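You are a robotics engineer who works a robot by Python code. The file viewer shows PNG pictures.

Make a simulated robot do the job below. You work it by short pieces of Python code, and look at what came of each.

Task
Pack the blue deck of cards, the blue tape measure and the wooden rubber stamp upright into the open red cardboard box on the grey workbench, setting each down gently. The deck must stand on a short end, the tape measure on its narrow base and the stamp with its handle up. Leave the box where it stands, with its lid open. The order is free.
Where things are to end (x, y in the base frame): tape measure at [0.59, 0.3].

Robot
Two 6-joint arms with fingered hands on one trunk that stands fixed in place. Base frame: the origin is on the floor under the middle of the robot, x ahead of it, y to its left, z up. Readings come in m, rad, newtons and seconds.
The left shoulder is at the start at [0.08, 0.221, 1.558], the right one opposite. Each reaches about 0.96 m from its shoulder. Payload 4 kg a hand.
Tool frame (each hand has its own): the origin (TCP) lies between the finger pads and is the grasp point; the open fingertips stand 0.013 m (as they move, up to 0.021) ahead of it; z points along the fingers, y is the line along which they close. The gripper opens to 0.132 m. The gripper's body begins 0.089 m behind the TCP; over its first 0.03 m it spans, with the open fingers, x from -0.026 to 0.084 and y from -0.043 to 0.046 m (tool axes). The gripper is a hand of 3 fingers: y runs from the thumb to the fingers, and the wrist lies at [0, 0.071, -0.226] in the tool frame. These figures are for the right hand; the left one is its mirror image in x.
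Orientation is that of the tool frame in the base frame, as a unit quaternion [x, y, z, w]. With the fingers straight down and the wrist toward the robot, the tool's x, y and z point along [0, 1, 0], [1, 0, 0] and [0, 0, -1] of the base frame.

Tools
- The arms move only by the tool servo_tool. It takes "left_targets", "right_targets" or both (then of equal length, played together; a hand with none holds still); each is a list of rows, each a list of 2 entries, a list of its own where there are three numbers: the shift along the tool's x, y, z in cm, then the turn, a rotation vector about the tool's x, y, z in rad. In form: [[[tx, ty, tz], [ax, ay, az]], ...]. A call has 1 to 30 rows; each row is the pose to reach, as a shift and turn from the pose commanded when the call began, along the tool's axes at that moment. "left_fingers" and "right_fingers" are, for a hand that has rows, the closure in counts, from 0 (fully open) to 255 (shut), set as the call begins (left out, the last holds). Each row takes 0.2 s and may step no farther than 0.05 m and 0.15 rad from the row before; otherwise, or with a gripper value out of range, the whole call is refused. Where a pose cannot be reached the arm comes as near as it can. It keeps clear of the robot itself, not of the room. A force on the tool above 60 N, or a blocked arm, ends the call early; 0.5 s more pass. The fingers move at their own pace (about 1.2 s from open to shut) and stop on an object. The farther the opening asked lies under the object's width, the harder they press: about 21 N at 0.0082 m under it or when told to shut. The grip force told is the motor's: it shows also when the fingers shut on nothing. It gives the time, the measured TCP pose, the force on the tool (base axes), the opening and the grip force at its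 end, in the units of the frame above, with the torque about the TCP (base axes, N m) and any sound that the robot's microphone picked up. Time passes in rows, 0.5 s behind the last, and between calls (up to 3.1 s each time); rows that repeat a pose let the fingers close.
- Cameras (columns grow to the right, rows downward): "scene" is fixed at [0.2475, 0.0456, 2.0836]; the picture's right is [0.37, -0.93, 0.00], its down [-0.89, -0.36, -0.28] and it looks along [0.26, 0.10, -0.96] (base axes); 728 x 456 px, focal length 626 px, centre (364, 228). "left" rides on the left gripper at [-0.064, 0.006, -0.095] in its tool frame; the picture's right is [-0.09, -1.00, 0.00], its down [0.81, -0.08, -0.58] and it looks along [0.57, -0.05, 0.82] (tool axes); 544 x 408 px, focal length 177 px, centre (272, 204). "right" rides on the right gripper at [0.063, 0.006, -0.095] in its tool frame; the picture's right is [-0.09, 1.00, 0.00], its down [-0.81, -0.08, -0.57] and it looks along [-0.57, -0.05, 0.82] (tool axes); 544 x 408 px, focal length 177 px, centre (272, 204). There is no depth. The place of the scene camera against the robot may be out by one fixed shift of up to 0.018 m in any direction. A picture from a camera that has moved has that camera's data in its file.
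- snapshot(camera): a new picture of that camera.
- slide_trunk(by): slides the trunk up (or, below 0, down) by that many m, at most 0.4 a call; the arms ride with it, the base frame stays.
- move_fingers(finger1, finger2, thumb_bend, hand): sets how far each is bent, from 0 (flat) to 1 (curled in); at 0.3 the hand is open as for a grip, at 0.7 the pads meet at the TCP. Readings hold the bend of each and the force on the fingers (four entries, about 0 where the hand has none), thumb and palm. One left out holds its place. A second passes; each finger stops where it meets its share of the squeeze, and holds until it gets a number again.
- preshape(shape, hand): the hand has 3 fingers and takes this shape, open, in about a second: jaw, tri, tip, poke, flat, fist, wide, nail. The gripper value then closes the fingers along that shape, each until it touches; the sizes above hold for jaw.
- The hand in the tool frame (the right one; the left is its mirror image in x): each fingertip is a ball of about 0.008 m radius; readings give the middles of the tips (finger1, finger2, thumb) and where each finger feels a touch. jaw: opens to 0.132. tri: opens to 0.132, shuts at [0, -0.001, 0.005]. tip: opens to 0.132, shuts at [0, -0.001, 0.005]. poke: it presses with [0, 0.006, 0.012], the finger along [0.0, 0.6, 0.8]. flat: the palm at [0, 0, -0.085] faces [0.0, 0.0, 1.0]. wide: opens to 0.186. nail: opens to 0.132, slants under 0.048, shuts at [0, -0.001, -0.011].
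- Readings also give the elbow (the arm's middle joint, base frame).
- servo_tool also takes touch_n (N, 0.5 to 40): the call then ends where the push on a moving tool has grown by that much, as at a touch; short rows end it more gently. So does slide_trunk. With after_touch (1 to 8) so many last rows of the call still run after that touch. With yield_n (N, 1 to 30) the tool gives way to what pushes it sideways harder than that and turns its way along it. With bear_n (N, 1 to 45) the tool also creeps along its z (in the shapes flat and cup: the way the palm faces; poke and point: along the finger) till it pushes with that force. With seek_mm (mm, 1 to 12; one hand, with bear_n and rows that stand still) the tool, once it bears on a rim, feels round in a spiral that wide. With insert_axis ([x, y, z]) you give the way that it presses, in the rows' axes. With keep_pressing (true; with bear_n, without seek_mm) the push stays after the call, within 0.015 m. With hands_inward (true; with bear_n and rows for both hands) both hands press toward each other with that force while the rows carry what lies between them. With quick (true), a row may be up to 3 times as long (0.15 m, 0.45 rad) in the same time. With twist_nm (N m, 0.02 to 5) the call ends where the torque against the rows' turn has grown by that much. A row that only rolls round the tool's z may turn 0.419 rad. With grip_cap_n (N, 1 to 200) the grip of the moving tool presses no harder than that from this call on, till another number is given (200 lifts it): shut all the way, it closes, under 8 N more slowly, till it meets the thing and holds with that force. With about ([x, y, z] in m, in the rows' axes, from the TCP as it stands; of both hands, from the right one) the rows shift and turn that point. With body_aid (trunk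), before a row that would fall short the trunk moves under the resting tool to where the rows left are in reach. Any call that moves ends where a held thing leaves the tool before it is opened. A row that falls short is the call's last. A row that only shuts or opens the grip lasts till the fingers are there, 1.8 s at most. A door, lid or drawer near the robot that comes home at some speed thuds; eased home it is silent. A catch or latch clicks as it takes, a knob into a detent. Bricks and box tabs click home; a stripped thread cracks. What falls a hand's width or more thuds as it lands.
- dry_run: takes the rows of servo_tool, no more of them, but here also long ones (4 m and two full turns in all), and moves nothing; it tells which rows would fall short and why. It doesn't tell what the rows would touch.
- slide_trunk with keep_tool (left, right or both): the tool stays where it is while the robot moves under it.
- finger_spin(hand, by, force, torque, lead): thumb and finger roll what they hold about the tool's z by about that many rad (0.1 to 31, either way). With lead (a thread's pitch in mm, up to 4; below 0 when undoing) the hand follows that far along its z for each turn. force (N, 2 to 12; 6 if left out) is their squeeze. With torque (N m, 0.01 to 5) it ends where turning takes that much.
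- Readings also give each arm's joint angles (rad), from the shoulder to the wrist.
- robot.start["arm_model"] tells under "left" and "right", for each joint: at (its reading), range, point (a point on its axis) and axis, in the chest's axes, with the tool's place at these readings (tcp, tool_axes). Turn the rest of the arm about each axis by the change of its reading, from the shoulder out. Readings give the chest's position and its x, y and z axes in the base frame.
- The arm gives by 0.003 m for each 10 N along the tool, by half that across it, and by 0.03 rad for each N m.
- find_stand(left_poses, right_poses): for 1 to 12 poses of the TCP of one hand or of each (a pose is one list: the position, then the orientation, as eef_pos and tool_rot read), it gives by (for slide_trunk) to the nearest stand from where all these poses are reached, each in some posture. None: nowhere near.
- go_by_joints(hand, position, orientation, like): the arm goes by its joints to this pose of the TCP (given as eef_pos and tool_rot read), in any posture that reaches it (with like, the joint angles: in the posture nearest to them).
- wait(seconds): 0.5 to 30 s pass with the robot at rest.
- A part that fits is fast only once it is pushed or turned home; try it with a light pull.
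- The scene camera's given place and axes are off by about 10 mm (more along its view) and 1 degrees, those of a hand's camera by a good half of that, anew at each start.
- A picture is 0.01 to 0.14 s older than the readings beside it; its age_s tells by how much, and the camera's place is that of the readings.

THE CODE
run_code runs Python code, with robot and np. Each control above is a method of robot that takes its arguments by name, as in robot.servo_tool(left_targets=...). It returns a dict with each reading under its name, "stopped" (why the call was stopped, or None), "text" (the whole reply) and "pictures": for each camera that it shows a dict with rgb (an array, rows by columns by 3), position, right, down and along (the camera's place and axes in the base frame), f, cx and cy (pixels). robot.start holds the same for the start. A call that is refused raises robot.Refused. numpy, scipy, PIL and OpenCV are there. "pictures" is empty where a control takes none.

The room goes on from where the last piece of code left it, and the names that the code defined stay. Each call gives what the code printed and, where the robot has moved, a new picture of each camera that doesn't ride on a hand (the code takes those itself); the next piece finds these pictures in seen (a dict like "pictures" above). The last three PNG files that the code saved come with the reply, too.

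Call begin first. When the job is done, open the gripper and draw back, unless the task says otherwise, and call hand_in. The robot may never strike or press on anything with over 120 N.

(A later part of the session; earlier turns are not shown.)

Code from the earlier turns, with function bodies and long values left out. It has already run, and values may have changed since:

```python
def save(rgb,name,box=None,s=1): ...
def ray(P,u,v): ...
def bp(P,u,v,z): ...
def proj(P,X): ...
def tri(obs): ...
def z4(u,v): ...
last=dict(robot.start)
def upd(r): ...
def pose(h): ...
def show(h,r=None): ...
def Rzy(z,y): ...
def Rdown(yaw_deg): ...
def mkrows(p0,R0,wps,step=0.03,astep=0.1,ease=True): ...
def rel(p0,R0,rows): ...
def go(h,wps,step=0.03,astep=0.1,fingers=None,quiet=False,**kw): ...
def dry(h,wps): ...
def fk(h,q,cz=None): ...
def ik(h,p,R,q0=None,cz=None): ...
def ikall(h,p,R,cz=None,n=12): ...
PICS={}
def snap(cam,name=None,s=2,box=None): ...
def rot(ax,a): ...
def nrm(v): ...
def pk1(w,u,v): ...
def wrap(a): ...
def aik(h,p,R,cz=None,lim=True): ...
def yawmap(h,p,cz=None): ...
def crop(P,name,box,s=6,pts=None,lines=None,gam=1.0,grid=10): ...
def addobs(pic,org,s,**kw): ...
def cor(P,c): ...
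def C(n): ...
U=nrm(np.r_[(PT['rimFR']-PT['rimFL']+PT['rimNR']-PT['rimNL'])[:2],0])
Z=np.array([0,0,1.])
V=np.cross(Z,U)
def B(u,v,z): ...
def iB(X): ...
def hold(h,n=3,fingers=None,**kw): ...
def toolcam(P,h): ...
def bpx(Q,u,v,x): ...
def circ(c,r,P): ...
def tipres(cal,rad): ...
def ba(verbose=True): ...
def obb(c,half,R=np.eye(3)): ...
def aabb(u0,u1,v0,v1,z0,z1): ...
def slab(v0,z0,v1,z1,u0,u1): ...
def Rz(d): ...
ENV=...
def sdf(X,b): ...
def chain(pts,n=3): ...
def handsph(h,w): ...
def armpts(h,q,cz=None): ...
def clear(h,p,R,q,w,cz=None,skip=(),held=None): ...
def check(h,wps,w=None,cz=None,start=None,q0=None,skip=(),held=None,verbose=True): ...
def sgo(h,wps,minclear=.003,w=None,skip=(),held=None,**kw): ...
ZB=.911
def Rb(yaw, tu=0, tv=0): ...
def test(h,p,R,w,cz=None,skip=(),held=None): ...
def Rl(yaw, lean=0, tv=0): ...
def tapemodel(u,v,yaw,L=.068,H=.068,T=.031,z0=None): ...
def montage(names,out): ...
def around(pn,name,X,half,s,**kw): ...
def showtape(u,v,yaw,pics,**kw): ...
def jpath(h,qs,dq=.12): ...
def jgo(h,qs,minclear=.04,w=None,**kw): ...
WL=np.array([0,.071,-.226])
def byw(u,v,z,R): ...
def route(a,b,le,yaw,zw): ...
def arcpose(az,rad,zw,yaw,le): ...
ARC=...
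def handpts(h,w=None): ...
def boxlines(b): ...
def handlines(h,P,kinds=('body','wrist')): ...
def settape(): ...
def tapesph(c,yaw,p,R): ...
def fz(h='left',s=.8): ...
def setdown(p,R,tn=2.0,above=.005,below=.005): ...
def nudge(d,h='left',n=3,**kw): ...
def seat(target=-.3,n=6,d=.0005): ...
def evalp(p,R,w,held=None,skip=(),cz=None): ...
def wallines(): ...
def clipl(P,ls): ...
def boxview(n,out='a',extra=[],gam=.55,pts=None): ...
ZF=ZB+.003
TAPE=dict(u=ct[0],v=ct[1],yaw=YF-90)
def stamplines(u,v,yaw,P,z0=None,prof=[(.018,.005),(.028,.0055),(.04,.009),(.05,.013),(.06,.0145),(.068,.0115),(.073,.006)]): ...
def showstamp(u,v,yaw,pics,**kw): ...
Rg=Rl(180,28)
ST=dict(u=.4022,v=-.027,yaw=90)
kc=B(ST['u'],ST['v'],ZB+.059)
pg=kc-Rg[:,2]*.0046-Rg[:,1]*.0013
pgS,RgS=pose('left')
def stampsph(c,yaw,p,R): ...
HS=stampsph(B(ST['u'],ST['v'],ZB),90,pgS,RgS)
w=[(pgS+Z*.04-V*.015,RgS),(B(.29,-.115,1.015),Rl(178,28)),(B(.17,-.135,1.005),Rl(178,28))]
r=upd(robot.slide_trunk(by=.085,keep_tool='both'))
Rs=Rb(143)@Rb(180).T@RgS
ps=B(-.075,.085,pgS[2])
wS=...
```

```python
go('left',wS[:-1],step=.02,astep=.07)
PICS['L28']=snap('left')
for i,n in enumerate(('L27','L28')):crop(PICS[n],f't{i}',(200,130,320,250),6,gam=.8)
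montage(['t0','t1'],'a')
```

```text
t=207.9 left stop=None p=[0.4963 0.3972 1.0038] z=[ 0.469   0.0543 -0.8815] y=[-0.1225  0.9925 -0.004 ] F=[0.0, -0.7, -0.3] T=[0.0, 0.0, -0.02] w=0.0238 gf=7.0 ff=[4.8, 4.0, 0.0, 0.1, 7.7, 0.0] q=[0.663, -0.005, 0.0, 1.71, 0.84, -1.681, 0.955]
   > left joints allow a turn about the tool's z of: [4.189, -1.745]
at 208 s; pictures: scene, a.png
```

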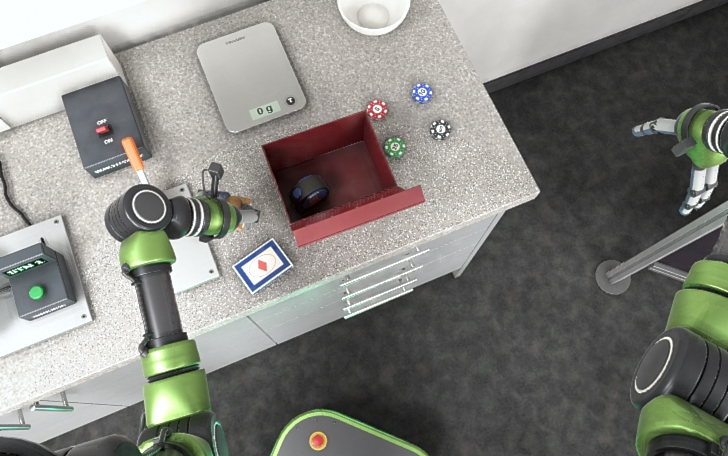

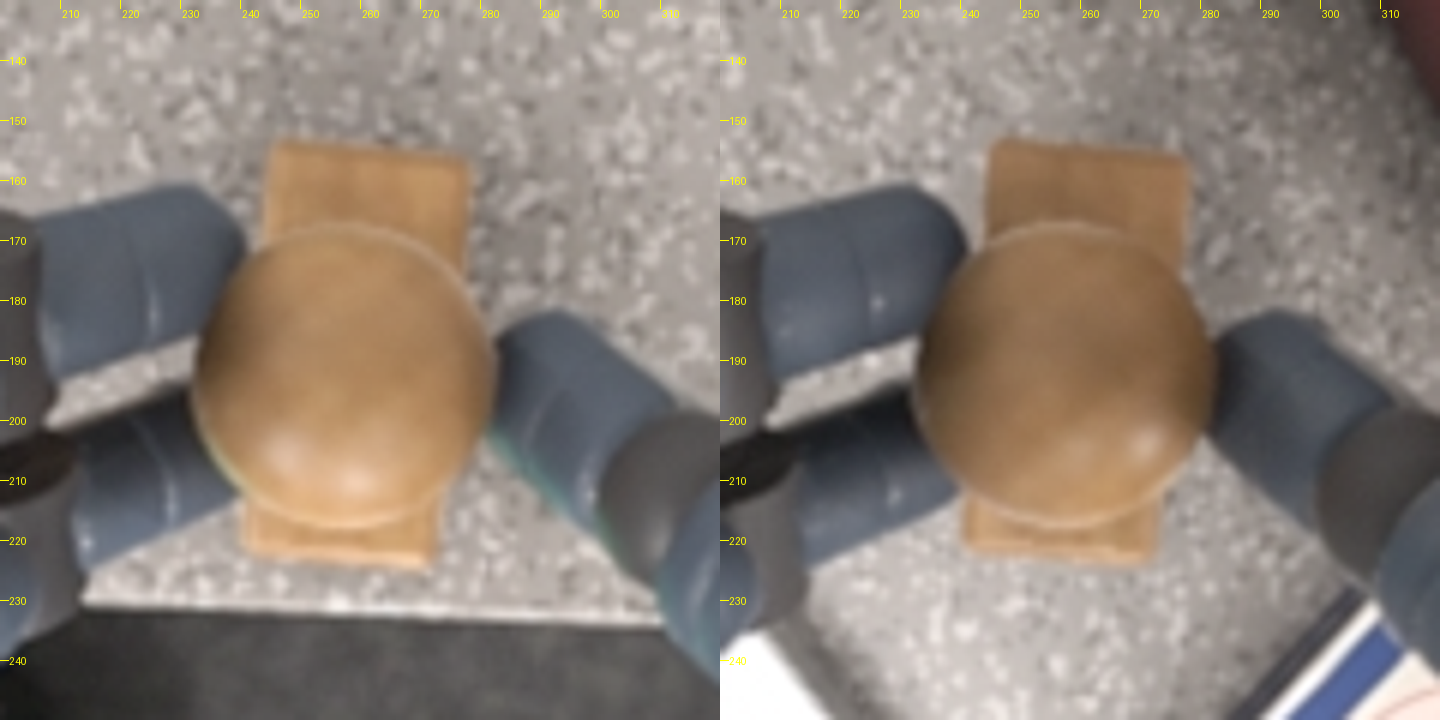

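```python
f=setdown(ps,Rs,tn=1.8)
ok=f is not False and seat(target=.3,n=5,d=.0004)
if ok:
    for c in(208,198,185,150): r=hold('left',2,c);print(c,r['left_gripper_width'],r['left_finger forces'])
    PICS['L29']=snap('left')
    p,R=pose('left');cs=iB(p+R@(RgS.T@(B(ST['u']-.001,ST['v'],ZB)-pgS)));print(cs)
    ST=dict(u=cs[0],v=cs[1],yaw=53)
    sgo('left',[(p-R[:,2]*.055,R)],step=.012)
    PICS['L30']=snap('left')
    showstamp(ST['u'],ST['v'],ST['yaw'],[('L29',60,6),('L30',45,8)])
for cz in(1.582,1.56):
  for le in(0,10,20):
    Rp=Rl(92,le);pp=B(.171,.081,ZF+.059)-Rp[:,2]*.0046;H3=stampsph(B(.171,.081,ZF),92,pp,Rp)
    print(cz,le,test('left',pp,Rp,.04,cz,held=H3,skip=['bench']));print('    up',test('left',pp+Z*.035-U*.01,Rp,.04,cz,skip=['bench']))
```

```text
hover [-0.0773  0.0837  0.9762] [-0.14  0.1  -0.4 ]
t=212.9 left stop=stopped in row 7 (left hand): the force on the tool changed by as much as was asked; the commanded pose now lies on the row's line, as far along as the tool got p=[0.5018 0.3945 0.9729] z=[ 0.4711  0.0486 -0.8808] y=[-0.121   0.9926 -0.0099] F=[0.6, 0.2, -0.4] T=[-0.01, 0.0, -0.03] w=0.0238 gf=7.2 ff=[5.0, 3.9, 0.1, 0.0, 8.2, 0.1] q=[0.658, 0.002, 0.0, 1.613, 0.841, -1.618, 0.894]
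   > left joints allow a turn about the tool's z of: [4.014, -1.745]
   > stopped in row 7 (left hand): the force on the tool changed by as much as was asked; the commanded pose now lies on the row's line, as far along as the tool got
down [-0.0736  0.0861  0.9729] [-0.23  0.13  0.03]
 z 0.9731 [-0.02 -0.28  0.43]
208 0.0254 [0.7, 0.5, 0.0, 0.1, 0.8, 0.1]
198 0.03 [0.1, 0.0, 0.0, 0.0, 0.0, 0.1]
185 0.0359 [0.0, 0.0, 0.1, 0.1, 0.0, 0.0]
150 0.0538 [0.0, 0.1, 0.1, 0.0, 0.0, 0.0]
[-0.0744  0.0888  0.9109]
  [-0.09   0.066  1.021] mg 0.27 jump 0.04 q [ 0.69 -0.05  1.8   0.85 -1.74  0.98] | wL:33(fing) clamp:41(fing) wN:45(fing) lid:46(fing)
t=219.4 left stop=None p=[0.4746 0.3907 1.0208] z=[ 0.4727  0.0492 -0.8799] y=[-0.1229  0.9924 -0.0105] F=[-0.7, 0.5, 0.1] T=[0.0, 0.02, 0.0] w=0.0538 gf=0.1 ff=[0.0, 0.1, 0.0, 0.0, 0.0, 0.0] q=[0.693, -0.059, 0.0, 1.817, 0.855, -1.737, 0.979]
   > left joints allow a turn about the tool's z of: [0.698, -1.92]
1.582 0 out
    up mg 0.24 q [ 0.08  0.93  0.29  0.45 -1.77  0.68] | wR:15(fing) wF:20(fing) wN:20(fing) lid:23(fing)
1.582 10 out
    up mg 0.13 q [ 0.13  0.72  0.7   0.56 -1.88  0.65] | wR:18(fing) wN:20(fing) wF:20(fing) lid:22(fing)
1.582 20 mg 0.29 q [ 0.17  0.7   0.58  0.64 -1.72  0.46] | wR:9(fing) wN:14(fing) wF:15(fing) lid:21(fing)
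    up mg 0.14 q [ 0.19  0.62  0.85  0.66 -1.87  0.56] | wR:19(fing) wN:19(fing) wF:19(fing) lid:22(fing)
1.56 0 out
    up mg 0.09 q [ 0.08  0.83  0.56  0.47 -1.92  0.76] | wR:15(fing) wF:20(fing) wN:20(fing) lid:23(fing)
1.56 10 mg 0.22 q [ 0.12  0.78  0.54  0.55 -1.79  0.61] | wR:8(fing) wN:14(fing) wF:15(fing) lid:20(fing)
    up mg 0.06 q [ 0.13  0.69  0.81  0.57 -1.95  0.7 ] | wR:18(fing) wN:20(fing) wF:20(fing) lid:22(fing)
1.56 20 mg 0.20 q [ 0.17  0.66  0.73  0.65 -1.8   0.52] | wR:9(fing) wN:14(fing) wF:15(fing) lid:21(fing)
    up mg 0.08 q [ 0.19  0.6   0.94  0.68 -1.93  0.61] | wR:19(fing) wN:19(fing) wF:19(fing) lid:22(fing)
at 219 s; pictures: scene, a.png
```

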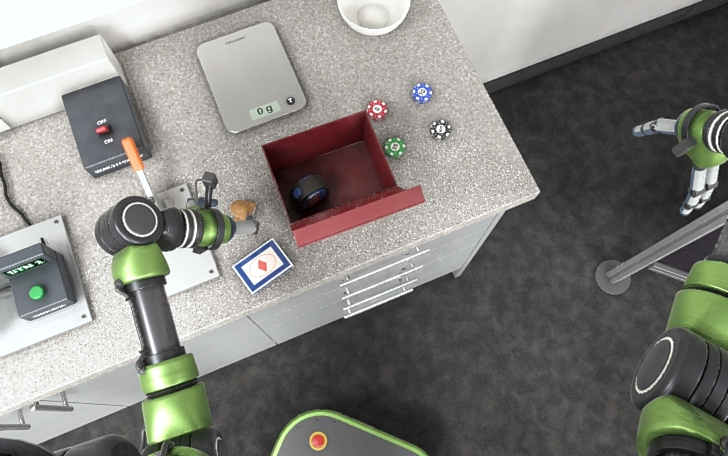

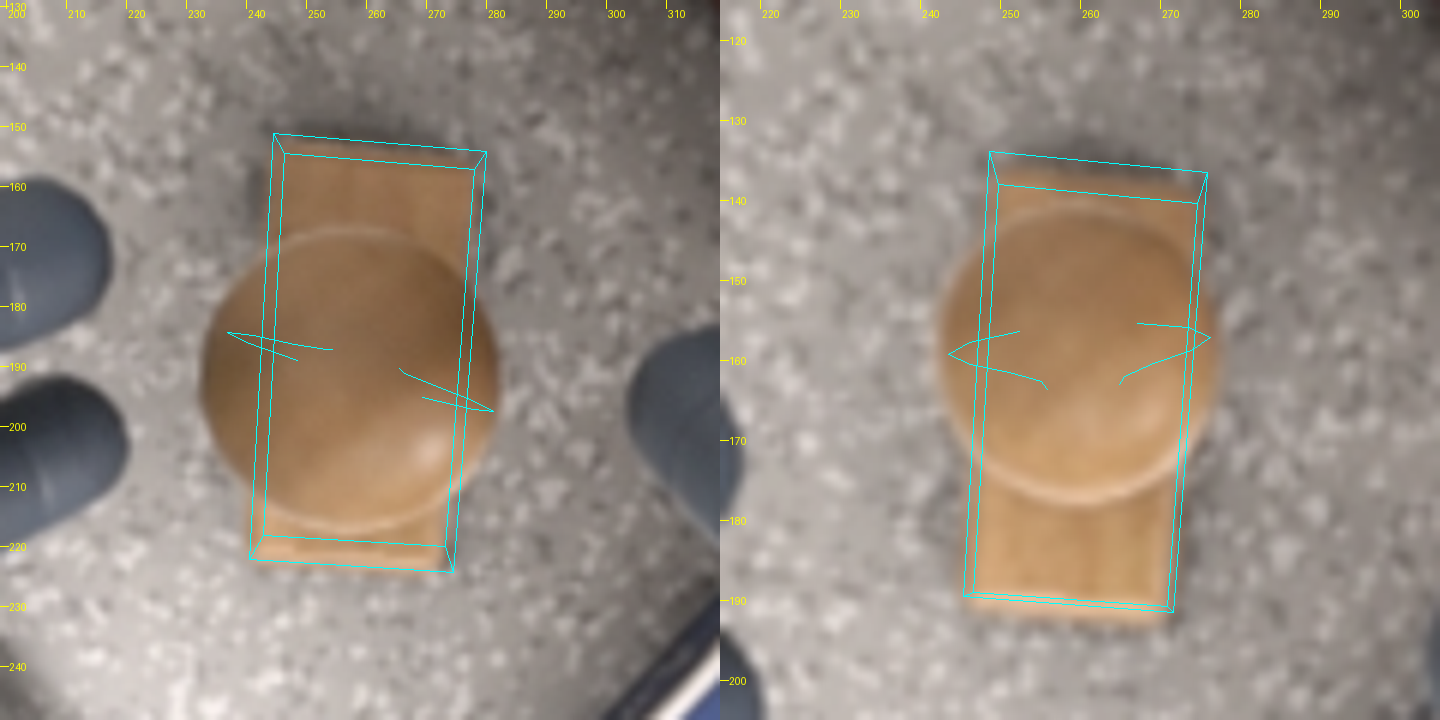

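```python
ST['u']-=.0012;ST['v']-=.0005
ENV['stamp']=obb((ST['u'],ST['v'],ZB+.009),(.031,.015,.009),Rz(53));ENV['knob']=obb((ST['u'],ST['v'],ZB+.045),(.014,.014,.03))
SP=(.170,.081)
for le in(10,13,16):
    print('lean',le)
    Rg=Rl(231,le);kc=B(ST['u'],ST['v'],ZB+.059);pg=kc-Rg[:,2]*.0046-Rg[:,1]*.002
    c=check('left',[(B(-.095,.08,1.035),Rl(185,18)),(pg-Rg[:,2]*.05,Rg),(pg,Rg)],w=.054,skip=['knob'])
    H3=stampsph(B(ST['u'],ST['v'],ZB),53,pg,Rg)
    Rf=Rl(91,le);pf=B(*SP,ZF+.059)-Rf[:,2]*.0046-Rf[:,1]*.002
    wIn=[(B(-.08,.09,1.06),Rl(222,le*.6)),(B(-.06,.10,1.135),Rl(190,le*.6)),(B(.03,.10,1.14),Rl(160,le)),(B(.135,.085,1.13),Rl(138,le)),(B(.148,.082,1.05),Rl(118,le)),(B(.163,.08,1.005),Rl(98,le)),(pf+Z*.008,Rf)]
    c=check('left',wIn,w=.024,start=c['end'],q0=c['q'],held=H3,skip=['knob','stamp','bench'])
```

```text
lean 10
  [-0.095  0.08   1.035] mg 0.30 jump 0.06 q [ 0.53 -0.07  1.91  0.58 -1.35  1.8 ] | wL:38(fing) clamp:43(fing) lid:51(fing) wN:52(fing)
  [-0.067  0.084  1.024] mg 0.17 jump 0.06 q [ 0.33  0.    1.83  0.03 -1.11  2.83] | wL:24(fing) wF:41(fing) clamp:51(fing) flap:55(wrist)
  [-0.074  0.089  0.975] mg 0.17 jump 0.02 q [ 0.35 -0.    1.69  0.05 -0.97  2.8 ] | wL:21(fing) stamp:31(fing) wF:35(fing) bench:49(fing)
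  [-0.08  0.09  1.06] mg 0.23 jump 0.04 q [ 0.44  0.04  1.9   0.26 -1.28  2.61] | wL:28(fing) deck:41(held) wF:43(fing) plate:49(held)
  [-0.06   0.1    1.135] mg 0.33 jump 0.04 q [ 0.49  0.19  1.94  0.58 -1.68  2.19] | wL:38(held) wF:62(held) tape:76(held) tape2:80(held)
  [0.03 0.1  1.14] mg 0.22 jump 0.03 q [ 0.35  0.31  1.78  0.7  -1.79  1.85] | wL:35(held) wF:53(held) wN:86(held) lid:88(held)
  [0.135 0.085 1.13 ] mg 0.18 jump 0.03 q [ 0.18  0.47  1.51  0.75 -1.83  1.62] | wL:37(held) wR:45(held) wF:52(held) wN:62(held)
  [0.148 0.082 1.05 ] mg 0.16 jump 0.05 q [ 0.16  0.53  1.18  0.72 -1.85  1.18] | wR:22(held) flap:36(arm) wF:38(fing) tape:39(held)
  [0.163 0.08  1.005] mg 0.14 jump 0.07 q [ 0.13  0.68  0.79  0.61 -1.86  0.77] | wR:13(held) wN:20(fing) lid:23(fing) wF:24(fing)
  [0.169 0.079 0.986] mg 0.16 jump 0.10 q [ 0.12  0.78  0.54  0.54 -1.79  0.59] | wR:8(fing) wN:16(fing) lid:19(fing) wF:21(fing)
lean 13
  [-0.095  0.08   1.035] mg 0.30 jump 0.06 q [ 0.53 -0.07  1.91  0.58 -1.35  1.8 ] | wL:38(fing) clamp:43(fing) lid:51(fing) wN:52(fing)
  [-0.065  0.082  1.023] mg 0.14 jump 0.07 q [ 0.29 -0.01  1.83 -0.04 -1.1   2.86] | wL:21(fing) wF:41(fing) flap:41(wrist) clamp:52(fing)
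  [-0.074  0.089  0.974] mg 0.15 jump 0.03 q [ 0.32 -0.01  1.69 -0.02 -0.95  2.83] | wL:17(fing) stamp:30(fing) wF:35(fing) flap:37(wrist)
  [-0.08  0.09  1.06] mg 0.20 jump 0.04 q [ 0.42  0.03  1.91  0.22 -1.26  2.61] | wL:26(fing) deck:41(held) wF:43(fing) flap:44(wrist)
  [-0.06   0.1    1.135] mg 0.35 jump 0.05 q [ 0.48  0.18  1.96  0.56 -1.66  2.17] | wL:37(held) wF:63(held) tape:76(held) tape2:80(held)
  [0.03 0.1  1.14] mg 0.25 jump 0.03 q [ 0.34  0.28  1.82  0.69 -1.76  1.82] | wL:34(held) wF:53(held) wN:86(held) lid:88(held)
  [0.135 0.085 1.13 ] mg 0.21 jump 0.03 q [ 0.18  0.44  1.55  0.75 -1.8   1.59] | wL:37(held) wR:45(held) wF:52(held) wN:63(held)
  [0.148 0.082 1.05 ] mg 0.18 jump 0.05 q [ 0.17  0.49  1.22  0.74 -1.83  1.16] | wR:22(held) flap:34(arm) wF:39(fing) tape:39(held)
  [0.163 0.08  1.005] mg 0.15 jump 0.07 q [ 0.15  0.64  0.84  0.63 -1.86  0.74] | wR:13(held) wN:20(fing) lid:22(fing) wF:24(fing)
  [0.169 0.079 0.985] mg 0.16 jump 0.09 q [ 0.13  0.74  0.61  0.57 -1.81  0.57] | wR:9(fing) wN:16(fing) lid:19(fing) wF:21(fing)
lean 16
  [-0.095  0.08   1.035] mg 0.30 jump 0.06 q [ 0.53 -0.07  1.91  0.58 -1.35  1.8 ] | wL:38(fing) clamp:43(fing) lid:51(fing) wN:52(fing)
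  [-0.063  0.08   1.022] mg 0.11 jump 0.07 q [ 0.26 -0.02  1.83 -0.11 -1.08  2.89] | wL:18(fing) flap:27(wrist) wF:41(fing) lid:47(wrist)
  [-0.073  0.089  0.974] mg 0.12 jump 0.02 q [ 0.29 -0.02  1.69 -0.09 -0.93  2.86] | wL:14(fing) flap:24(wrist) stamp:29(fing) wF:35(fing)
  [-0.08  0.09  1.06] mg 0.18 jump 0.04 q [ 0.41  0.02  1.92  0.19 -1.25  2.61] | wL:24(fing) flap:32(wrist) deck:41(held) wF:43(fing)
  [-0.06   0.1    1.135] mg 0.37 jump 0.05 q [ 0.47  0.16  1.97  0.54 -1.63  2.16] | wL:37(held) wF:63(held) tape:76(held) tape2:79(held)
  [0.03 0.1  1.14] mg 0.29 jump 0.03 q [ 0.34  0.25  1.85  0.68 -1.72  1.79] | wL:34(held) wF:53(held) wN:86(held) lid:89(held)
  [0.135 0.085 1.13 ] mg 0.24 jump 0.03 q [ 0.18  0.41  1.59  0.75 -1.77  1.56] | wL:38(held) wR:45(held) wF:52(held) wN:63(held)
  [0.148 0.082 1.05 ] mg 0.20 jump 0.05 q [ 0.18  0.46  1.26  0.76 -1.81  1.13] | wR:22(held) flap:33(arm) wF:39(held) tape:40(held)
  [0.163 0.08  1.005] mg 0.16 jump 0.07 q [ 0.16  0.61  0.89  0.66 -1.85  0.72] | wR:13(held) wN:19(fing) lid:22(fing) wF:24(fing)
  [0.169 0.079 0.985] mg 0.17 jump 0.08 q [ 0.15  0.7   0.67  0.61 -1.81  0.55] | wR:9(fing) wN:16(fing) lid:19(fing) wF:21(fing)
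at 219 s; pictures: none, as the robot has not moved
```

```python
le=13;Rg=Rl(231,le);kc=B(ST['u'],ST['v'],ZB+.059);pg=kc-Rg[:,2]*.0046-Rg[:,1]*.002
w=[(B(-.095,.08,1.035),Rl(185,18)),(pg-Rg[:,2]*.045,Rg)]
sgo('left',w,minclear=.01,step=.015,astep=.08)
go('left',w[-1:]);PICS['L31']=snap('left')
showstamp(ST['u'],ST['v'],ST['yaw'],[('L31',55,8)])
```

```text
[-0.095  0.08   1.035] mg 0.30 jump 0.06 q [ 0.53 -0.07  1.91  0.58 -1.35  1.8 ] | knob:32(fing) wL:38(fing) clamp:43(fing) lid:51(fing)
  [-0.066  0.083  1.018] mg 0.15 jump 0.07 q [ 0.3  -0.01  1.82 -0.04 -1.08  2.86] | wL:21(fing) knob:25(fing) flap:40(wrist) wF:40(fing)
t=224.1 left stop=None p=[0.5044 0.3876 1.0195] z=[-0.0153  0.23   -0.9731] y=[-0.9965 -0.0835 -0.0041] F=[0.8, 0.6, -0.5] T=[0.02, 0.02, -0.02] w=0.0535 gf=0.1 ff=[0.0, 0.1, 0.0, 0.0, 0.1, 0.0] q=[0.298, -0.024, 0.0, 1.836, -0.038, -1.079, 2.845]
   > left joints allow a turn about the tool's z of: [1.571, 0.0]
t=224.7 left stop=None p=[0.5051 0.3881 1.0164] z=[-0.0285  0.228  -0.9733] y=[-0.9959 -0.0905  0.008 ] F=[0.6, -0.1, -0.1] T=[0.04, 0.01, -0.03] w=0.0535 gf=0.1 ff=[0.0, 0.0, 0.0, 0.0, 0.0, 0.0] q=[0.297, -0.019, 0.0, 1.829, -0.045, -1.086, 2.857]
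   > left joints allow a turn about the tool's z of: [1.745, 0.0]
at 225 s; pictures: scene, a.png
```

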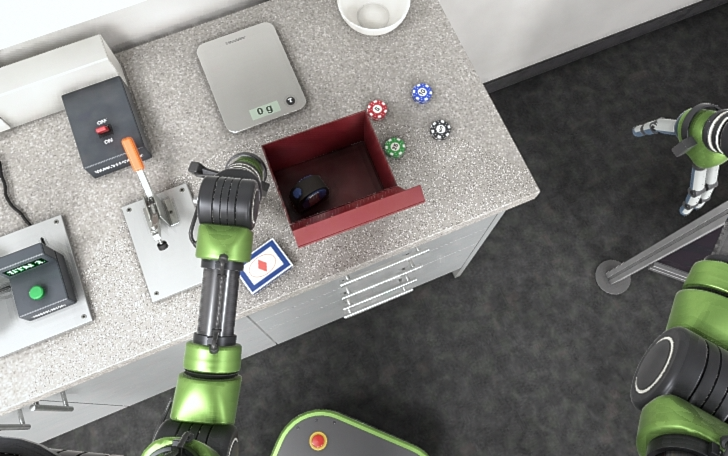

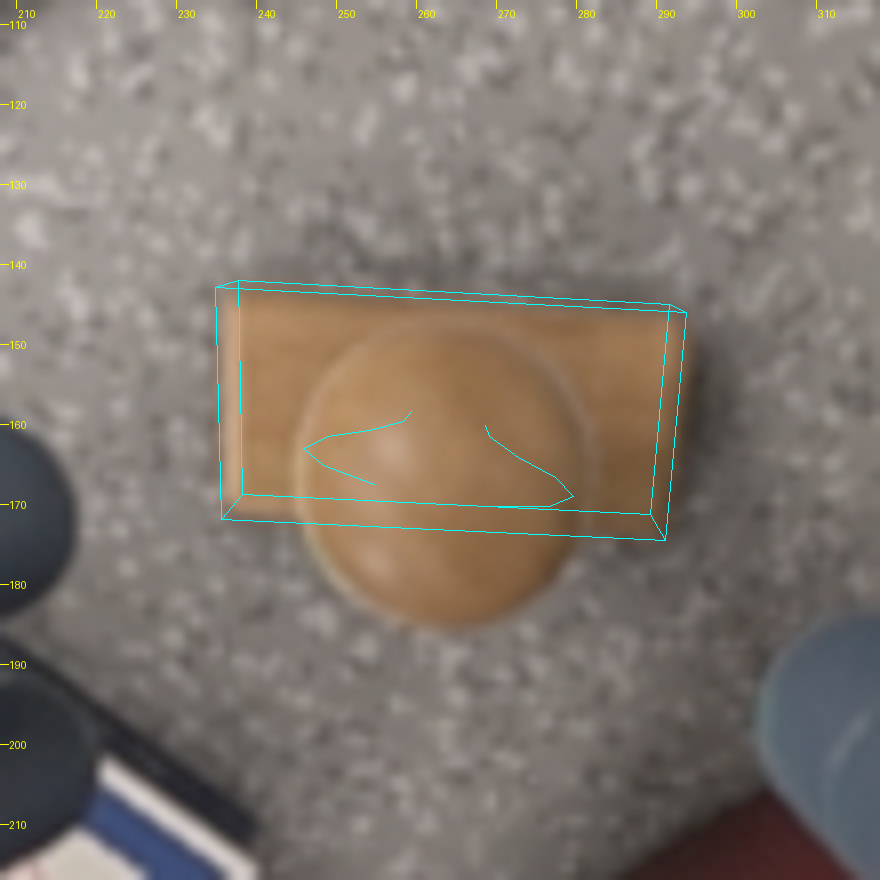

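```python
pg=pg-Rg[:,1]*.001
go('left',[(pg,Rg)],step=.008,touch_n=4)
go('left',[(pg,Rg)],fingers=168);hold('left',2)
PICS['L32']=snap('left');print(iB(pose('left')[0]),iB(pg))
r=hold('left',2,186)
r=hold('left',8,240,grip_cap_n=7);show('left',r);print(r['left_fingertips'])
PICS['L33']=snap('left');pgS2,RgS2=pose('left')
if .015<last['left_gripper_width']<.035:
    go('left',[(pgS2+Z*.015,RgS2)],step=.004);print(fz())
PICS['L34']=snap('left')
for i,n in enumerate(('L32','L33','L34')):crop(PICS[n],f't{i}',(200,130,320,250),5,gam=.8)
montage(['t0','t1','t2'],'a')
```

```text
t=226.9 left stop=None p=[0.5045 0.3946 0.9755] z=[-0.0213  0.2213 -0.975 ] y=[-0.9958 -0.0911  0.0011] F=[-0.3, -0.4, 2.1] T=[0.03, 0.01, -0.04] w=0.0535 gf=0.1 ff=[0.0, 0.0, 0.1, 0.1, 0.1, 0.0] q=[0.319, -0.021, 0.0, 1.709, -0.026, -0.956, 2.838]
   > left joints allow a turn about the tool's z of: [1.92, 0.0]
t=227.6 left stop=None p=[0.5071 0.3977 0.9736] z=[-0.0213  0.2213 -0.975 ] y=[-0.9958 -0.0911  0.0011] F=[-0.2, 0.7, -0.9] T=[0.0, 0.0, 0.0] w=0.0443 gf=0.1 ff=[0.0, 0.0, 0.0, 0.1, 0.1, 0.1] q=[0.325, -0.016, 0.0, 1.7, -0.021, -0.953, 2.831]
   > left joints allow a turn about the tool's z of: [1.92, 0.0]
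[-0.0722  0.0921  0.9736] [-0.073   0.09    0.9745]
t=231.7 left stop=None p=[0.5069 0.3977 0.9736] z=[-0.0213  0.2213 -0.975 ] y=[-0.9958 -0.0911  0.0011] F=[0.5, 1.2, -0.4] T=[-0.01, 0.01, 0.02] w=0.0244 gf=7.7 ff=[3.4, 3.5, 0.0, 0.0, 6.7, 0.0] q=[0.325, -0.016, 0.0, 1.7, -0.021, -0.951, 2.831]
   > left joints allow a turn about the tool's z of: [1.92, 0.0]
[[-0.0127, 0.0197, 0.0056], [0.0123, 0.0202, 0.0048], [0.0, -0.021, 0.0038]]
t=232.9 left stop=None p=[0.5041 0.3981 0.9898] z=[-0.0185  0.2214 -0.975 ] y=[-0.9959 -0.0908 -0.0017] F=[-0.6, 0.2, -0.2] T=[-0.02, 0.02, 0.01] w=0.0244 gf=7.4 ff=[3.4, 3.6, 0.0, 0.0, 6.7, 0.1] q=[0.326, -0.017, 0.0, 1.749, -0.019, -0.998, 2.827]
   > left joints allow a turn about the tool's z of: [1.745, 0.0]
[-0.26 -0.1  -0.43]
at 234 s; pictures: scene, a.png
```

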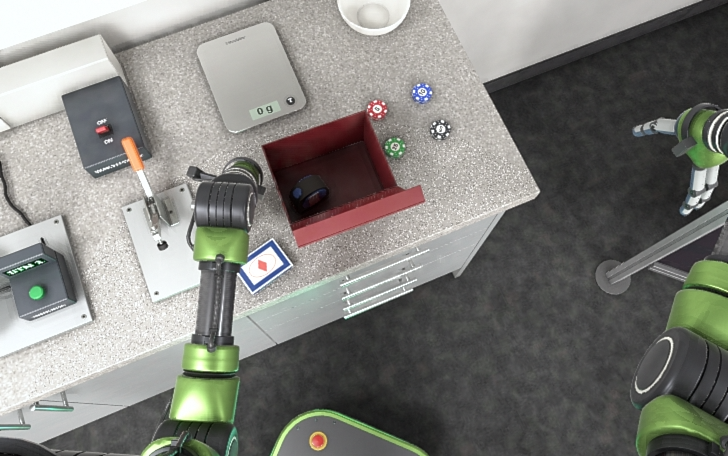

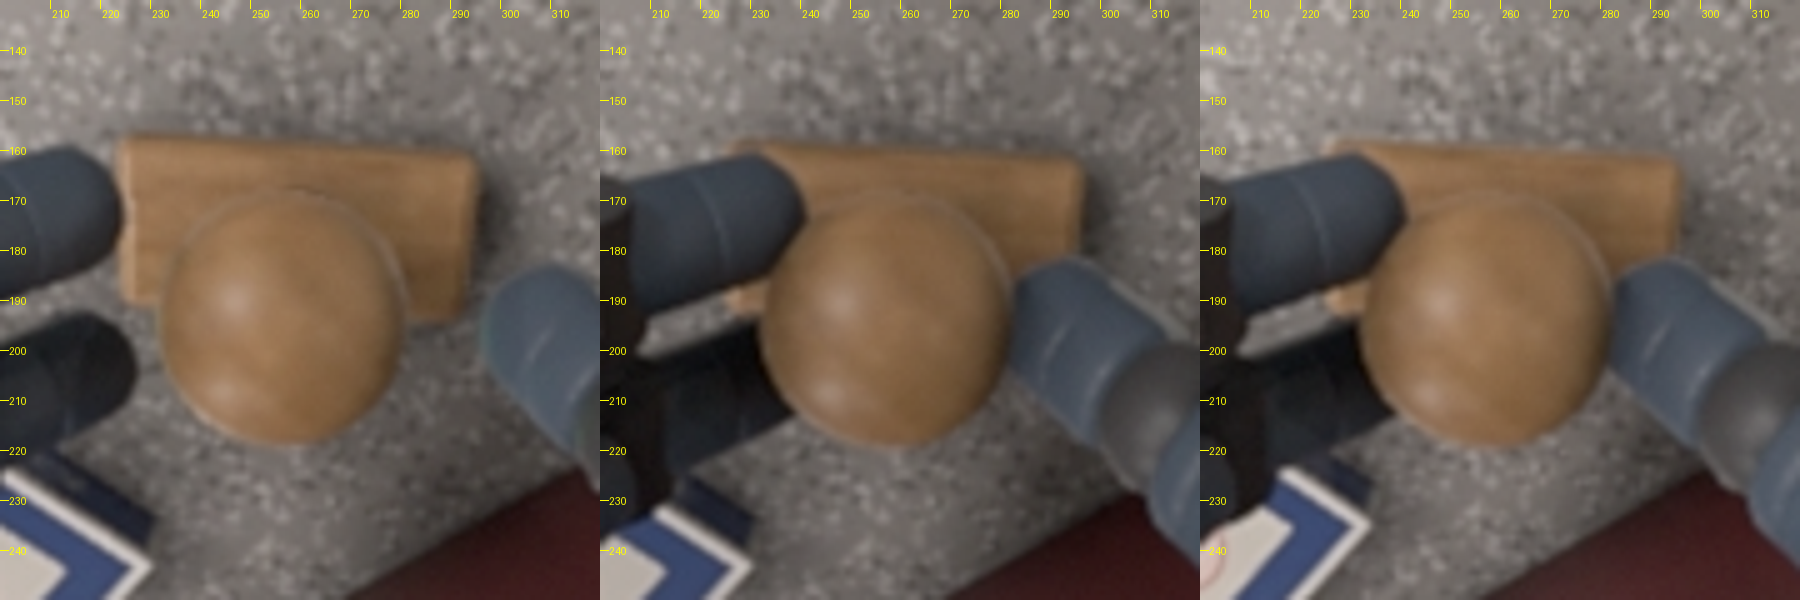

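```python
ENV.pop('stamp');ENV.pop('knob')
cS=pgS2+RgS2@np.array([0,.003,.0046]);cS[2]=ZB;off=RgS2.T@(cS-pgS2)
H3=stampsph(cS,53,pgS2,RgS2)
Rf=Rb(90)@Rb(231).T@RgS2;pf=B(.169,.083,ZF)-Rf@off;print(iB(pf))
wIn=[(B(-.08,.09,1.06),Rl(222,8)),(B(-.06,.10,1.135),Rl(190,8)),(B(.03,.10,1.14),Rl(160,le)),(B(.135,.085,1.13),Rl(138,le))]
wIn2=[(B(.148,.082,1.05),Rl(118,le)),(B(.162,.08,1.005),Rl(97,le)),(pf+Z*.01,Rf)]
c=check('left',wIn+wIn2,held=H3);dry('left',wIn+wIn2+[(pf-Z*.004,Rf)])
assert c['ok'] and c['clear']>.005
go('left',wIn,step=.015,astep=.08)
go('left',wIn2,step=.005,astep=.04,touch_n=4)
if not last['stopped']:go('left',wIn2[-1:])
PICS['L35']=snap('left');boxview('L35')
```

```text
[0.168  0.08   0.9766]
  [-0.08  0.09  1.06] mg 0.21 jump 0.04 q [ 0.42  0.03  1.91  0.22 -1.26  2.61] | bench:24(held) wL:27(fing) wF:43(fing) deck:44(held)
  [-0.06   0.1    1.135] mg 0.35 jump 0.05 q [ 0.48  0.18  1.96  0.56 -1.65  2.17] | wL:39(held) wF:64(held) tape:77(held) tape2:81(held)
  [0.03 0.1  1.14] mg 0.25 jump 0.03 q [ 0.34  0.28  1.82  0.69 -1.76  1.82] | wL:35(held) wF:53(held) wN:87(held) lid:89(held)
  [0.135 0.085 1.13 ] mg 0.20 jump 0.03 q [ 0.18  0.44  1.55  0.75 -1.8   1.6 ] | wL:38(held) wR:46(held) wF:52(held) wN:64(held)
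  [0.148 0.082 1.05 ] mg 0.18 jump 0.05 q [ 0.17  0.49  1.23  0.74 -1.83  1.16] | wR:22(held) flap:34(arm) wF:38(held) tape:40(held)
  [0.162 0.08  1.005] mg 0.14 jump 0.06 q [ 0.15  0.64  0.84  0.63 -1.87  0.73] | wR:15(held) wN:20(fing) lid:22(fing) wF:24(fing)
  [0.168 0.08  0.987] mg 0.15 jump 0.09 q [ 0.14  0.74  0.61  0.57 -1.81  0.56] | wR:9(fing) bench:12(held) wN:17(fing) wF:20(fing)
every row is in reach
left fingertips at the last pose, as now bent (base frame): [[0.689, 0.22, 0.971], [0.673, 0.237, 0.966], [0.651, 0.2, 0.969]]
t=239.6 left stop=None p=[0.6458 0.241  1.1285] z=[ 0.2265  0.0098 -0.974 ] y=[-0.0345  0.9994  0.0021] F=[-0.7, -0.8, -0.5] T=[-0.01, -0.02, 0.02] w=0.0243 gf=7.0 ff=[3.6, 3.7, 0.1, 0.1, 6.6, 0.0] q=[0.175, 0.421, 0.0, 1.58, 0.745, -1.805, 1.6]
   > left joints allow a turn about the tool's z of: [0.349, -1.396]
t=247.0 left stop=None p=[0.6654 0.2177 0.9886] z=[ 0.1565 -0.1654 -0.9737] y=[ 0.7178  0.6963 -0.0029] F=[-0.2, -0.6, -0.5] T=[-0.01, -0.02, 0.01] w=0.0236 gf=6.9 ff=[3.4, 3.6, 0.1, 0.0, 6.4, 0.0] q=[0.14, 0.71, 0.0, 0.675, 0.571, -1.845, 0.572]
   > left joints allow a turn about the tool's z of: [3.665, -2.269]
t=247.4 left stop=None p=[0.6666 0.2192 0.9861] z=[ 0.16   -0.1521 -0.9753] y=[0.7181 0.6959 0.0093] F=[0.6, 0.0, -0.6] T=[-0.01, 0.01, 0.01] w=0.0236 gf=7.2 ff=[3.4, 3.6, 0.0, 0.1, 6.4, 0.1] q=[0.136, 0.707, 0.0, 0.682, 0.564, -1.84, 0.576]
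   > left joints allow a turn about the tool's z of: [3.665, -2.269]
at 247 s; pictures: scene, a.png
```

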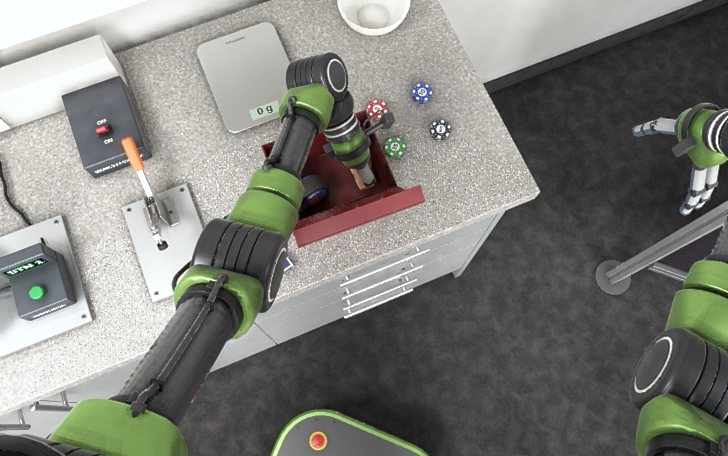

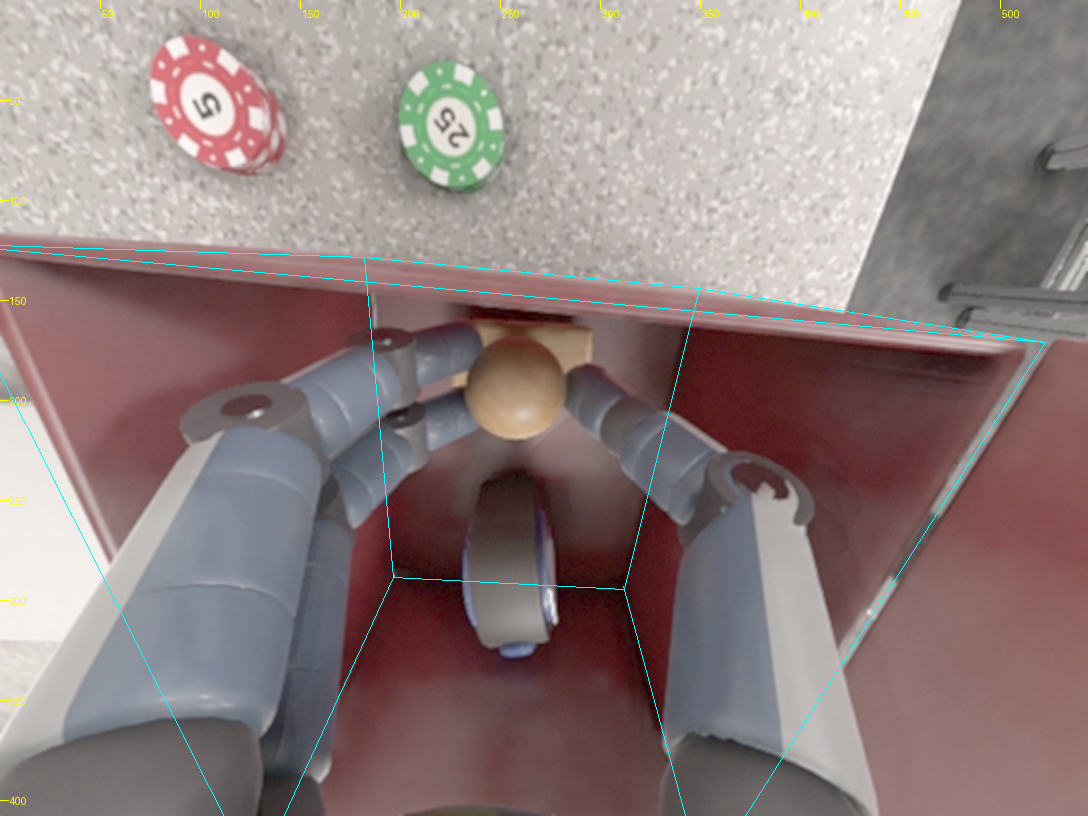

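```python
print('far rim',iB(bp(C('L35'),8,165,1.038)),iB(bp(C('L35'),50,275,1.038)),'right rim',iB(bp(C('L35'),300,157,1.038)))
f=setdown(pf,Rf,tn=1.8,above=.006,below=.006)
ok=f is not False and seat(target=.3,n=5,d=.0004)
if ok:
    for c in(208,198,185,168): r=hold('left',2,c);print(c,r['left_gripper_width'],r['left_finger forces'])
    PICS['L36']=snap('left')
    p,R=pose('left');cs=iB(p+R@off);print(cs);ST=dict(u=cs[0],v=cs[1],yaw=92)
    ENV['stamp']=obb((ST['u'],ST['v'],ZF+.009),(.031,.015,.009),Rz(92));ENV['knob']=obb((ST['u'],ST['v'],ZF+.045),(.012,.012,.03))
    wOut=[(p-R[:,2]*.032,R),(B(.152,.082,1.04),Rl(108,le)),(B(.135,.085,1.12),Rl(140,le))]
    sgo('left',wOut,step=.005,astep=.05,touch_n=4,minclear=.002)
    PICS['L37']=snap('left');boxview('L37',extra=stamplines(ST['u'],ST['v'],92,C('L37'),z0=ZF)+tapemodel(TAPE['u'],TAPE['v'],TAPE['yaw'],.069,.067,.03,ZF))
```

```text
far rim [0.1891 0.1537 1.038 ] [0.1478 0.1573 1.038 ] right rim [0.1985 0.07   1.038 ]
hover [0.1678 0.0786 0.9832] [-0.09 -0.19 -0.85]
t=251.7 left stop=stopped in row 8 (left hand): the force on the tool changed by as much as was asked; the commanded pose now lies on the row's line, as far along as the tool got p=[0.6659 0.2169 0.9769] z=[ 0.1584 -0.157  -0.9748] y=[0.7129 0.7013 0.0029] F=[-0.5, -0.2, 0.2] T=[0.03, 0.02, 0.02] w=0.0238 gf=7.1 ff=[4.0, 3.7, 0.0, 0.1, 7.2, 0.0] q=[0.134, 0.723, 0.0, 0.623, 0.565, -1.803, 0.56]
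   > left joints allow a turn about the tool's z of: [3.665, -2.269]
   > stopped in row 8 (left hand): the force on the tool changed by as much as was asked; the commanded pose now lies on the row's line, as far along as the tool got
down [0.1682 0.0803 0.9769] [ 0.08 -0.16  0.16]
 z 0.9769 [ 0.24 -0.08  0.21]
 z 0.9769 [-0.11 -0.08  0.32]
208 0.0247 [0.8, 0.7, 0.0, 0.0, 1.2, 0.0]
198 0.0286 [0.1, 0.1, 0.0, 0.1, 0.1, 0.0]
185 0.0355 [0.1, 0.1, 0.0, 0.0, 0.1, 0.0]
168 0.0453 [0.0, 0.0, 0.0, 0.1, 0.0, 0.0]
[0.1692 0.0835 0.9143]
  [0.161 0.08  1.008] mg 0.09 jump 0.06 q [ 0.15  0.67  0.8   0.58 -1.92  0.62] | knob:7(fing) wR:11(fing) wN:12(fing) wF:15(fing)
  [0.152 0.082 1.04 ] mg 0.08 jump 0.05 q [ 0.17  0.54  1.12  0.71 -1.9   0.98] | knob:16(fing) wN:17(fing) wR:19(fing) wF:19(fing)
  [0.135 0.085 1.12 ] mg 0.12 jump 0.06 q [ 0.18  0.42  1.55  0.74 -1.77  1.61] | wR:28(fing) wF:30(fing) wN:32(fing) lid:34(fing)
t=265.4 left stop=None p=[0.646  0.2449 1.1207] z=[ 0.2239  0.0218 -0.9744] y=[-0.0711  0.9975  0.006 ] F=[0.8, -0.5, 0.3] T=[-0.03, 0.0, 0.03] w=0.0453 gf=0.0 ff=[0.0, 0.0, 0.0, 0.0, 0.0, 0.0] q=[0.175, 0.41, 0.0, 1.573, 0.73, -1.773, 1.614]
   > left joints allow a turn about the tool's z of: [0.349, -1.396]
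at 265 s; pictures: scene, a.png
```

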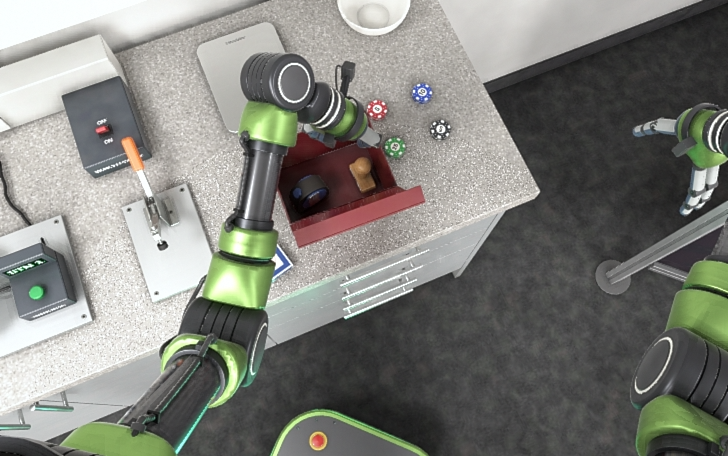

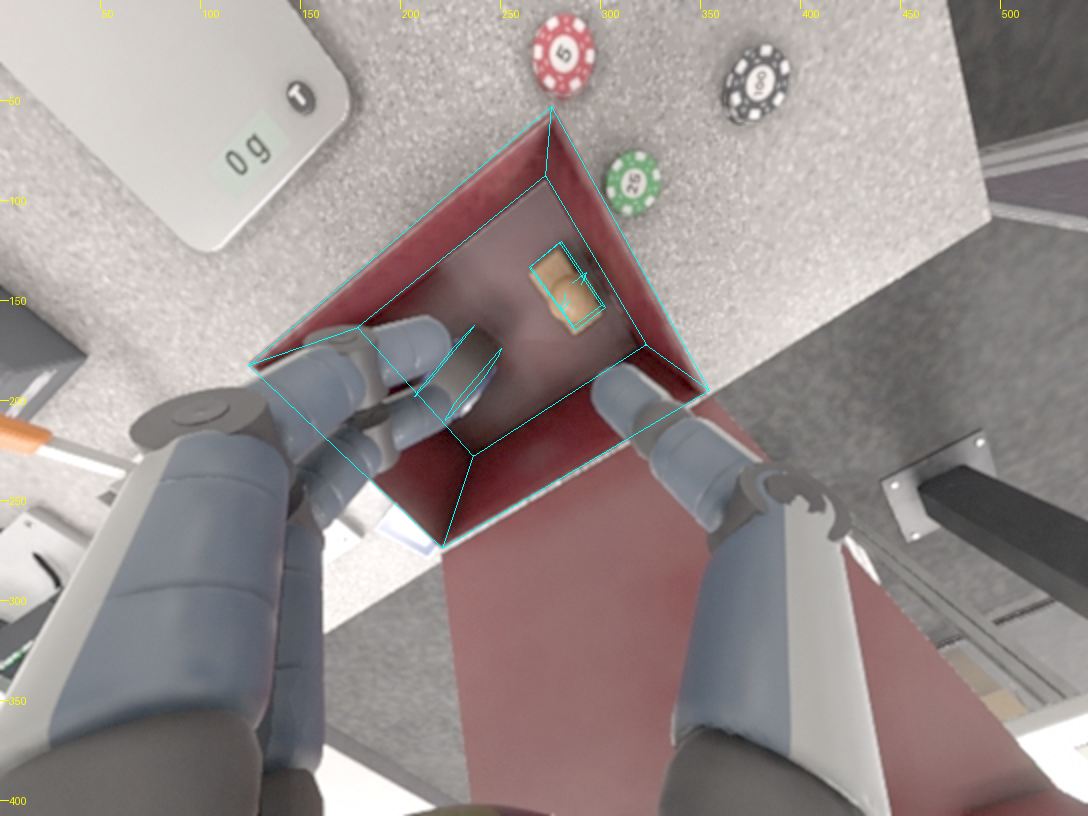

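```python
sgo('left',[(B(.02,.10,1.125),Rl(162,5)),(B(-.15,.05,1.12),Rb(205))],minclear=.02,step=.025)
DK=np.array([.0924,.0657,.0173])
def decksph(c,Rd,p,R):
    o=[]
    for x in np.linspace(-.0385,.0385,6):
        for y in np.linspace(-.025,.025,4):o.append(np.r_[R.T@(c+Rd@np.array([x,y,0])-p),.0087])
    return np.array(o)
print('placing')
for cz in(1.5706,1.584):
  for yaw,l in[(180,0),(180,-8),(180,-15),(170,-8),(170,-15)]:
    Rp=Rl(yaw,l);pp=B(.124,.108,ZF+.079)-Rp[:,2]*.0046
    print(cz,yaw,l,test('left',pp,Rp,.03,cz,skip=['bench']));print('     entry',test('left',pp+Z*.15-V*.015,Rp,.02,cz))
dc=B(-.0724,-.0177,ZB+DK[2]/2);ya=15.6
Rd=np.column_stack([nrm(np.cos(np.radians(ya))*U+np.sin(np.radians(ya))*V),nrm(-np.sin(np.radians(ya))*U+np.cos(np.radians(ya))*V),Z])
ENV['deck']=(dc,Rd,DK/2)
Rg=Rl(285.6,-7);tipc=dc-Rd[:,0]*.008;tipc[2]=ZB+.0102;pg=tipc-Rg[:,2]*.0046
print('pick',test('left',pg,Rg,.085,skip=['deck']));print('pre',test('left',pg+Z*.06,Rg,.085,skip=['deck']))
HD=decksph(dc,Rd,pg,Rg)
def standpose(u,v,al):
    a=np.radians(al);zd=np.cos(a)*U+np.sin(a)*V
    Rd2=np.column_stack([-Z,np.cross(-zd,-Z),-zd]);T=Rd2@Rd.T
    return B(u,v,ZB+DK[0]/2)+T@(pg-dc),T@Rg,Rd2
for al in(110,125,140,155):
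    p_,R_,_=standpose(-.1,-.02,al);print(al,iB(p_),test('left',p_,R_,.085,skip=['deck']),iB(p_+R_@WL))
    print('   top',test('left',B(-.1,-.02,.995),Rl(al,-10),.04,skip=['deck']))
```

```text
[0.02  0.1   1.125] mg 0.19 jump 0.03 q [ 0.37  0.33  1.72  0.71 -1.81  1.89] | flap:62(arm) wL:72(fing) lid:74(arm) wF:82(fing)
  [-0.15  0.05  1.12] mg 0.20 jump 0.03 q [ 0.7   0.03  2.1   0.61 -1.71  2.3 ] | wL:73(fing) wF:86(fing) clamp:90(fing) lid:102(fing)
t=268.5 left stop=None p=[0.4228 0.4244 1.1193] z=[ 0.0028 -0.0005 -1.    ] y=[-0.9334  0.3589 -0.0028] F=[0.2, 0.5, -0.1] T=[0.02, 0.01, -0.01] w=0.0457 gf=0.1 ff=[0.0, 0.0, 0.0, 0.1, 0.0, 0.0] q=[0.7, 0.021, 0.0, 2.11, 0.607, -1.709, 2.293]
   > left joints allow a turn about the tool's z of: [0.524, -0.698]
placing
1.5706 180 0 mg 0.76 q [ 0.19  0.43  1.18  0.6  -1.25  2.06] | knob:8(fing) flap:15(arm) wR:15(fing) tape2:16(fing)
     entry mg 0.41 q [ 0.17  0.46  1.58  0.56 -1.6   2.31] | flap:73(arm) lid:80(arm) wF:109(fing) wR:111(fing)
1.5706 180 -8 mg 0.70 q [ 0.22  0.52  1.03  0.68 -1.31  2.07] | knob:9(fing) wR:15(fing) tape2:17(fing) wF:18(fing)
     entry mg 0.36 q [ 0.2   0.53  1.47  0.65 -1.65  2.35] | flap:75(arm) lid:84(arm) wF:108(fing) wR:111(fing)
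1.5706 180 -15 mg 0.66 q [ 0.24  0.62  0.85  0.74 -1.34  2.07] | knob:9(fing) wF:12(fing) wR:14(fing) tape2:19(fing)
     entry mg 0.32 q [ 0.23  0.59  1.35  0.72 -1.68  2.38] | flap:79(arm) lid:89(arm) wF:107(fing) wR:111(fing)
1.5706 170 -8 mg 0.61 q [ 0.22  0.57  0.94  0.71 -1.39  1.91] | knob:5(fing) wF:11(fing) wR:14(fing) tape2:17(fing)
     entry mg 0.28 q [ 0.21  0.56  1.4   0.7  -1.73  2.21] | flap:76(arm) lid:85(arm) wF:106(fing) wR:111(fing)
1.5706 170 -15 mg 0.59 q [ 0.24  0.69  0.72  0.75 -1.41  1.9 ] | wF:4(fing) knob:6(fing) wR:13(fing) tape2:18(fing)
     entry mg 0.24 q [ 0.22  0.63  1.27  0.75 -1.77  2.24] | flap:81(arm) lid:90(arm) wF:105(fing) wR:111(fing)
1.584 180 0 mg 0.80 q [ 0.19  0.43  1.14  0.61 -1.21  2.04] | knob:8(fing) wR:15(fing) tape2:16(fing) tape:19(fing)
     entry mg 0.44 q [ 0.17  0.45  1.56  0.56 -1.57  2.3 ] | flap:79(arm) lid:88(arm) wF:109(fing) wR:111(fing)
1.584 180 -8 mg 0.73 q [ 0.22  0.53  0.98  0.68 -1.27  2.04] | knob:9(fing) wR:15(fing) tape2:17(fing) wF:18(fing)
     entry mg 0.39 q [ 0.2   0.52  1.44  0.65 -1.62  2.33] | flap:83(arm) lid:92(arm) wF:108(fing) wR:111(fing)
1.584 180 -15 mg 0.70 q [ 0.24  0.63  0.78  0.75 -1.31  2.03] | knob:9(fing) wF:12(fing) wR:14(fing) tape2:19(fing)
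     entry mg 0.35 q [ 0.23  0.58  1.32  0.72 -1.66  2.36] | flap:87(arm) lid:97(arm) wF:107(fing) wR:111(fing)
1.584 170 -8 mg 0.65 q [ 0.22  0.58  0.89  0.71 -1.36  1.88] | knob:5(fing) wF:11(fing) wR:14(fing) tape2:17(fing)
     entry mg 0.30 q [ 0.21  0.55  1.38  0.7  -1.7   2.19] | flap:84(arm) lid:93(arm) wF:106(fing) wR:111(fing)
1.584 170 -15 mg 0.60 q [ 0.24  0.72  0.63  0.76 -1.37  1.86] | wF:4(fing) knob:6(fing) wR:13(fing) tape2:18(fing)
     entry mg 0.27 q [ 0.22  0.62  1.24  0.75 -1.74  2.22] | flap:89(arm) lid:99(arm) wF:105(fing) wR:111(fing)
pick mg 0.78 q [ 0.21 -0.24  1.79 -0.5  -1.02 -2.11] | bench:0(fing) lid:32(wrist) flap:34(wrist) plate:49(fing)
pre mg 0.60 q [ 0.21 -0.25  1.97 -0.46 -1.18 -2.2 ] | flap:33(wrist) lid:34(wrist) bench:60(fing) plate:75(fing)
110 [-0.0979 -0.0257  0.9658] mg 0.62 q [-0.33 -0.37  1.38 -2.   -0.84 -2.38] | bench:34(fing) wN:35(fing) wL:35(fing) plate:38(fing) [-0.0879 -0.2608  0.9933]
   top mg -0.31 q [ 0.4   0.12  1.6   0.46 -2.32  0.99] | lid:-7(body) wL:32(body) wN:33(body) flap:57(wrist)
125 [-0.0965 -0.025   0.9658] mg 0.47 q [-0.41 -0.22  1.28 -1.74 -1.1  -2.53] | wN:26(fing) wL:26(fing) bench:34(fing) plate:48(fing) [-0.026  -0.2495  0.9933]
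   top mg -0.21 q [ 0.45  0.1   1.63  0.58 -2.22  1.23] | lid:11(body) wL:29(body) wN:29(body) flap:63(wrist)
140 [-0.0953 -0.0239  0.9658] mg 0.44 q [-0.4  -0.06  1.12 -1.6  -1.32 -2.56] | wN:13(fing) wL:14(fing) lid:29(body) bench:34(fing) [ 0.0309 -0.2225  0.9933]
   top mg -0.09 q [ 0.49  0.07  1.66  0.66 -2.1   1.45] | lid:32(body) wL:32(body) wN:38(body) plate:64(fing)
155 [-0.0945 -0.0226  0.9658] mg 0.48 q [-0.34  0.12  0.91 -1.5  -1.5  -2.53] | wN:6(fing) wL:6(fing) lid:6(body) bench:25(wrist) [ 0.0788 -0.1817  0.9933]
   top mg 0.05 q [ 0.53  0.04  1.71  0.71 -1.96  1.64] | wL:41(body) lid:44(fing) wN:51(fing) plate:64(fing)
at 269 s; pictures: scene
```

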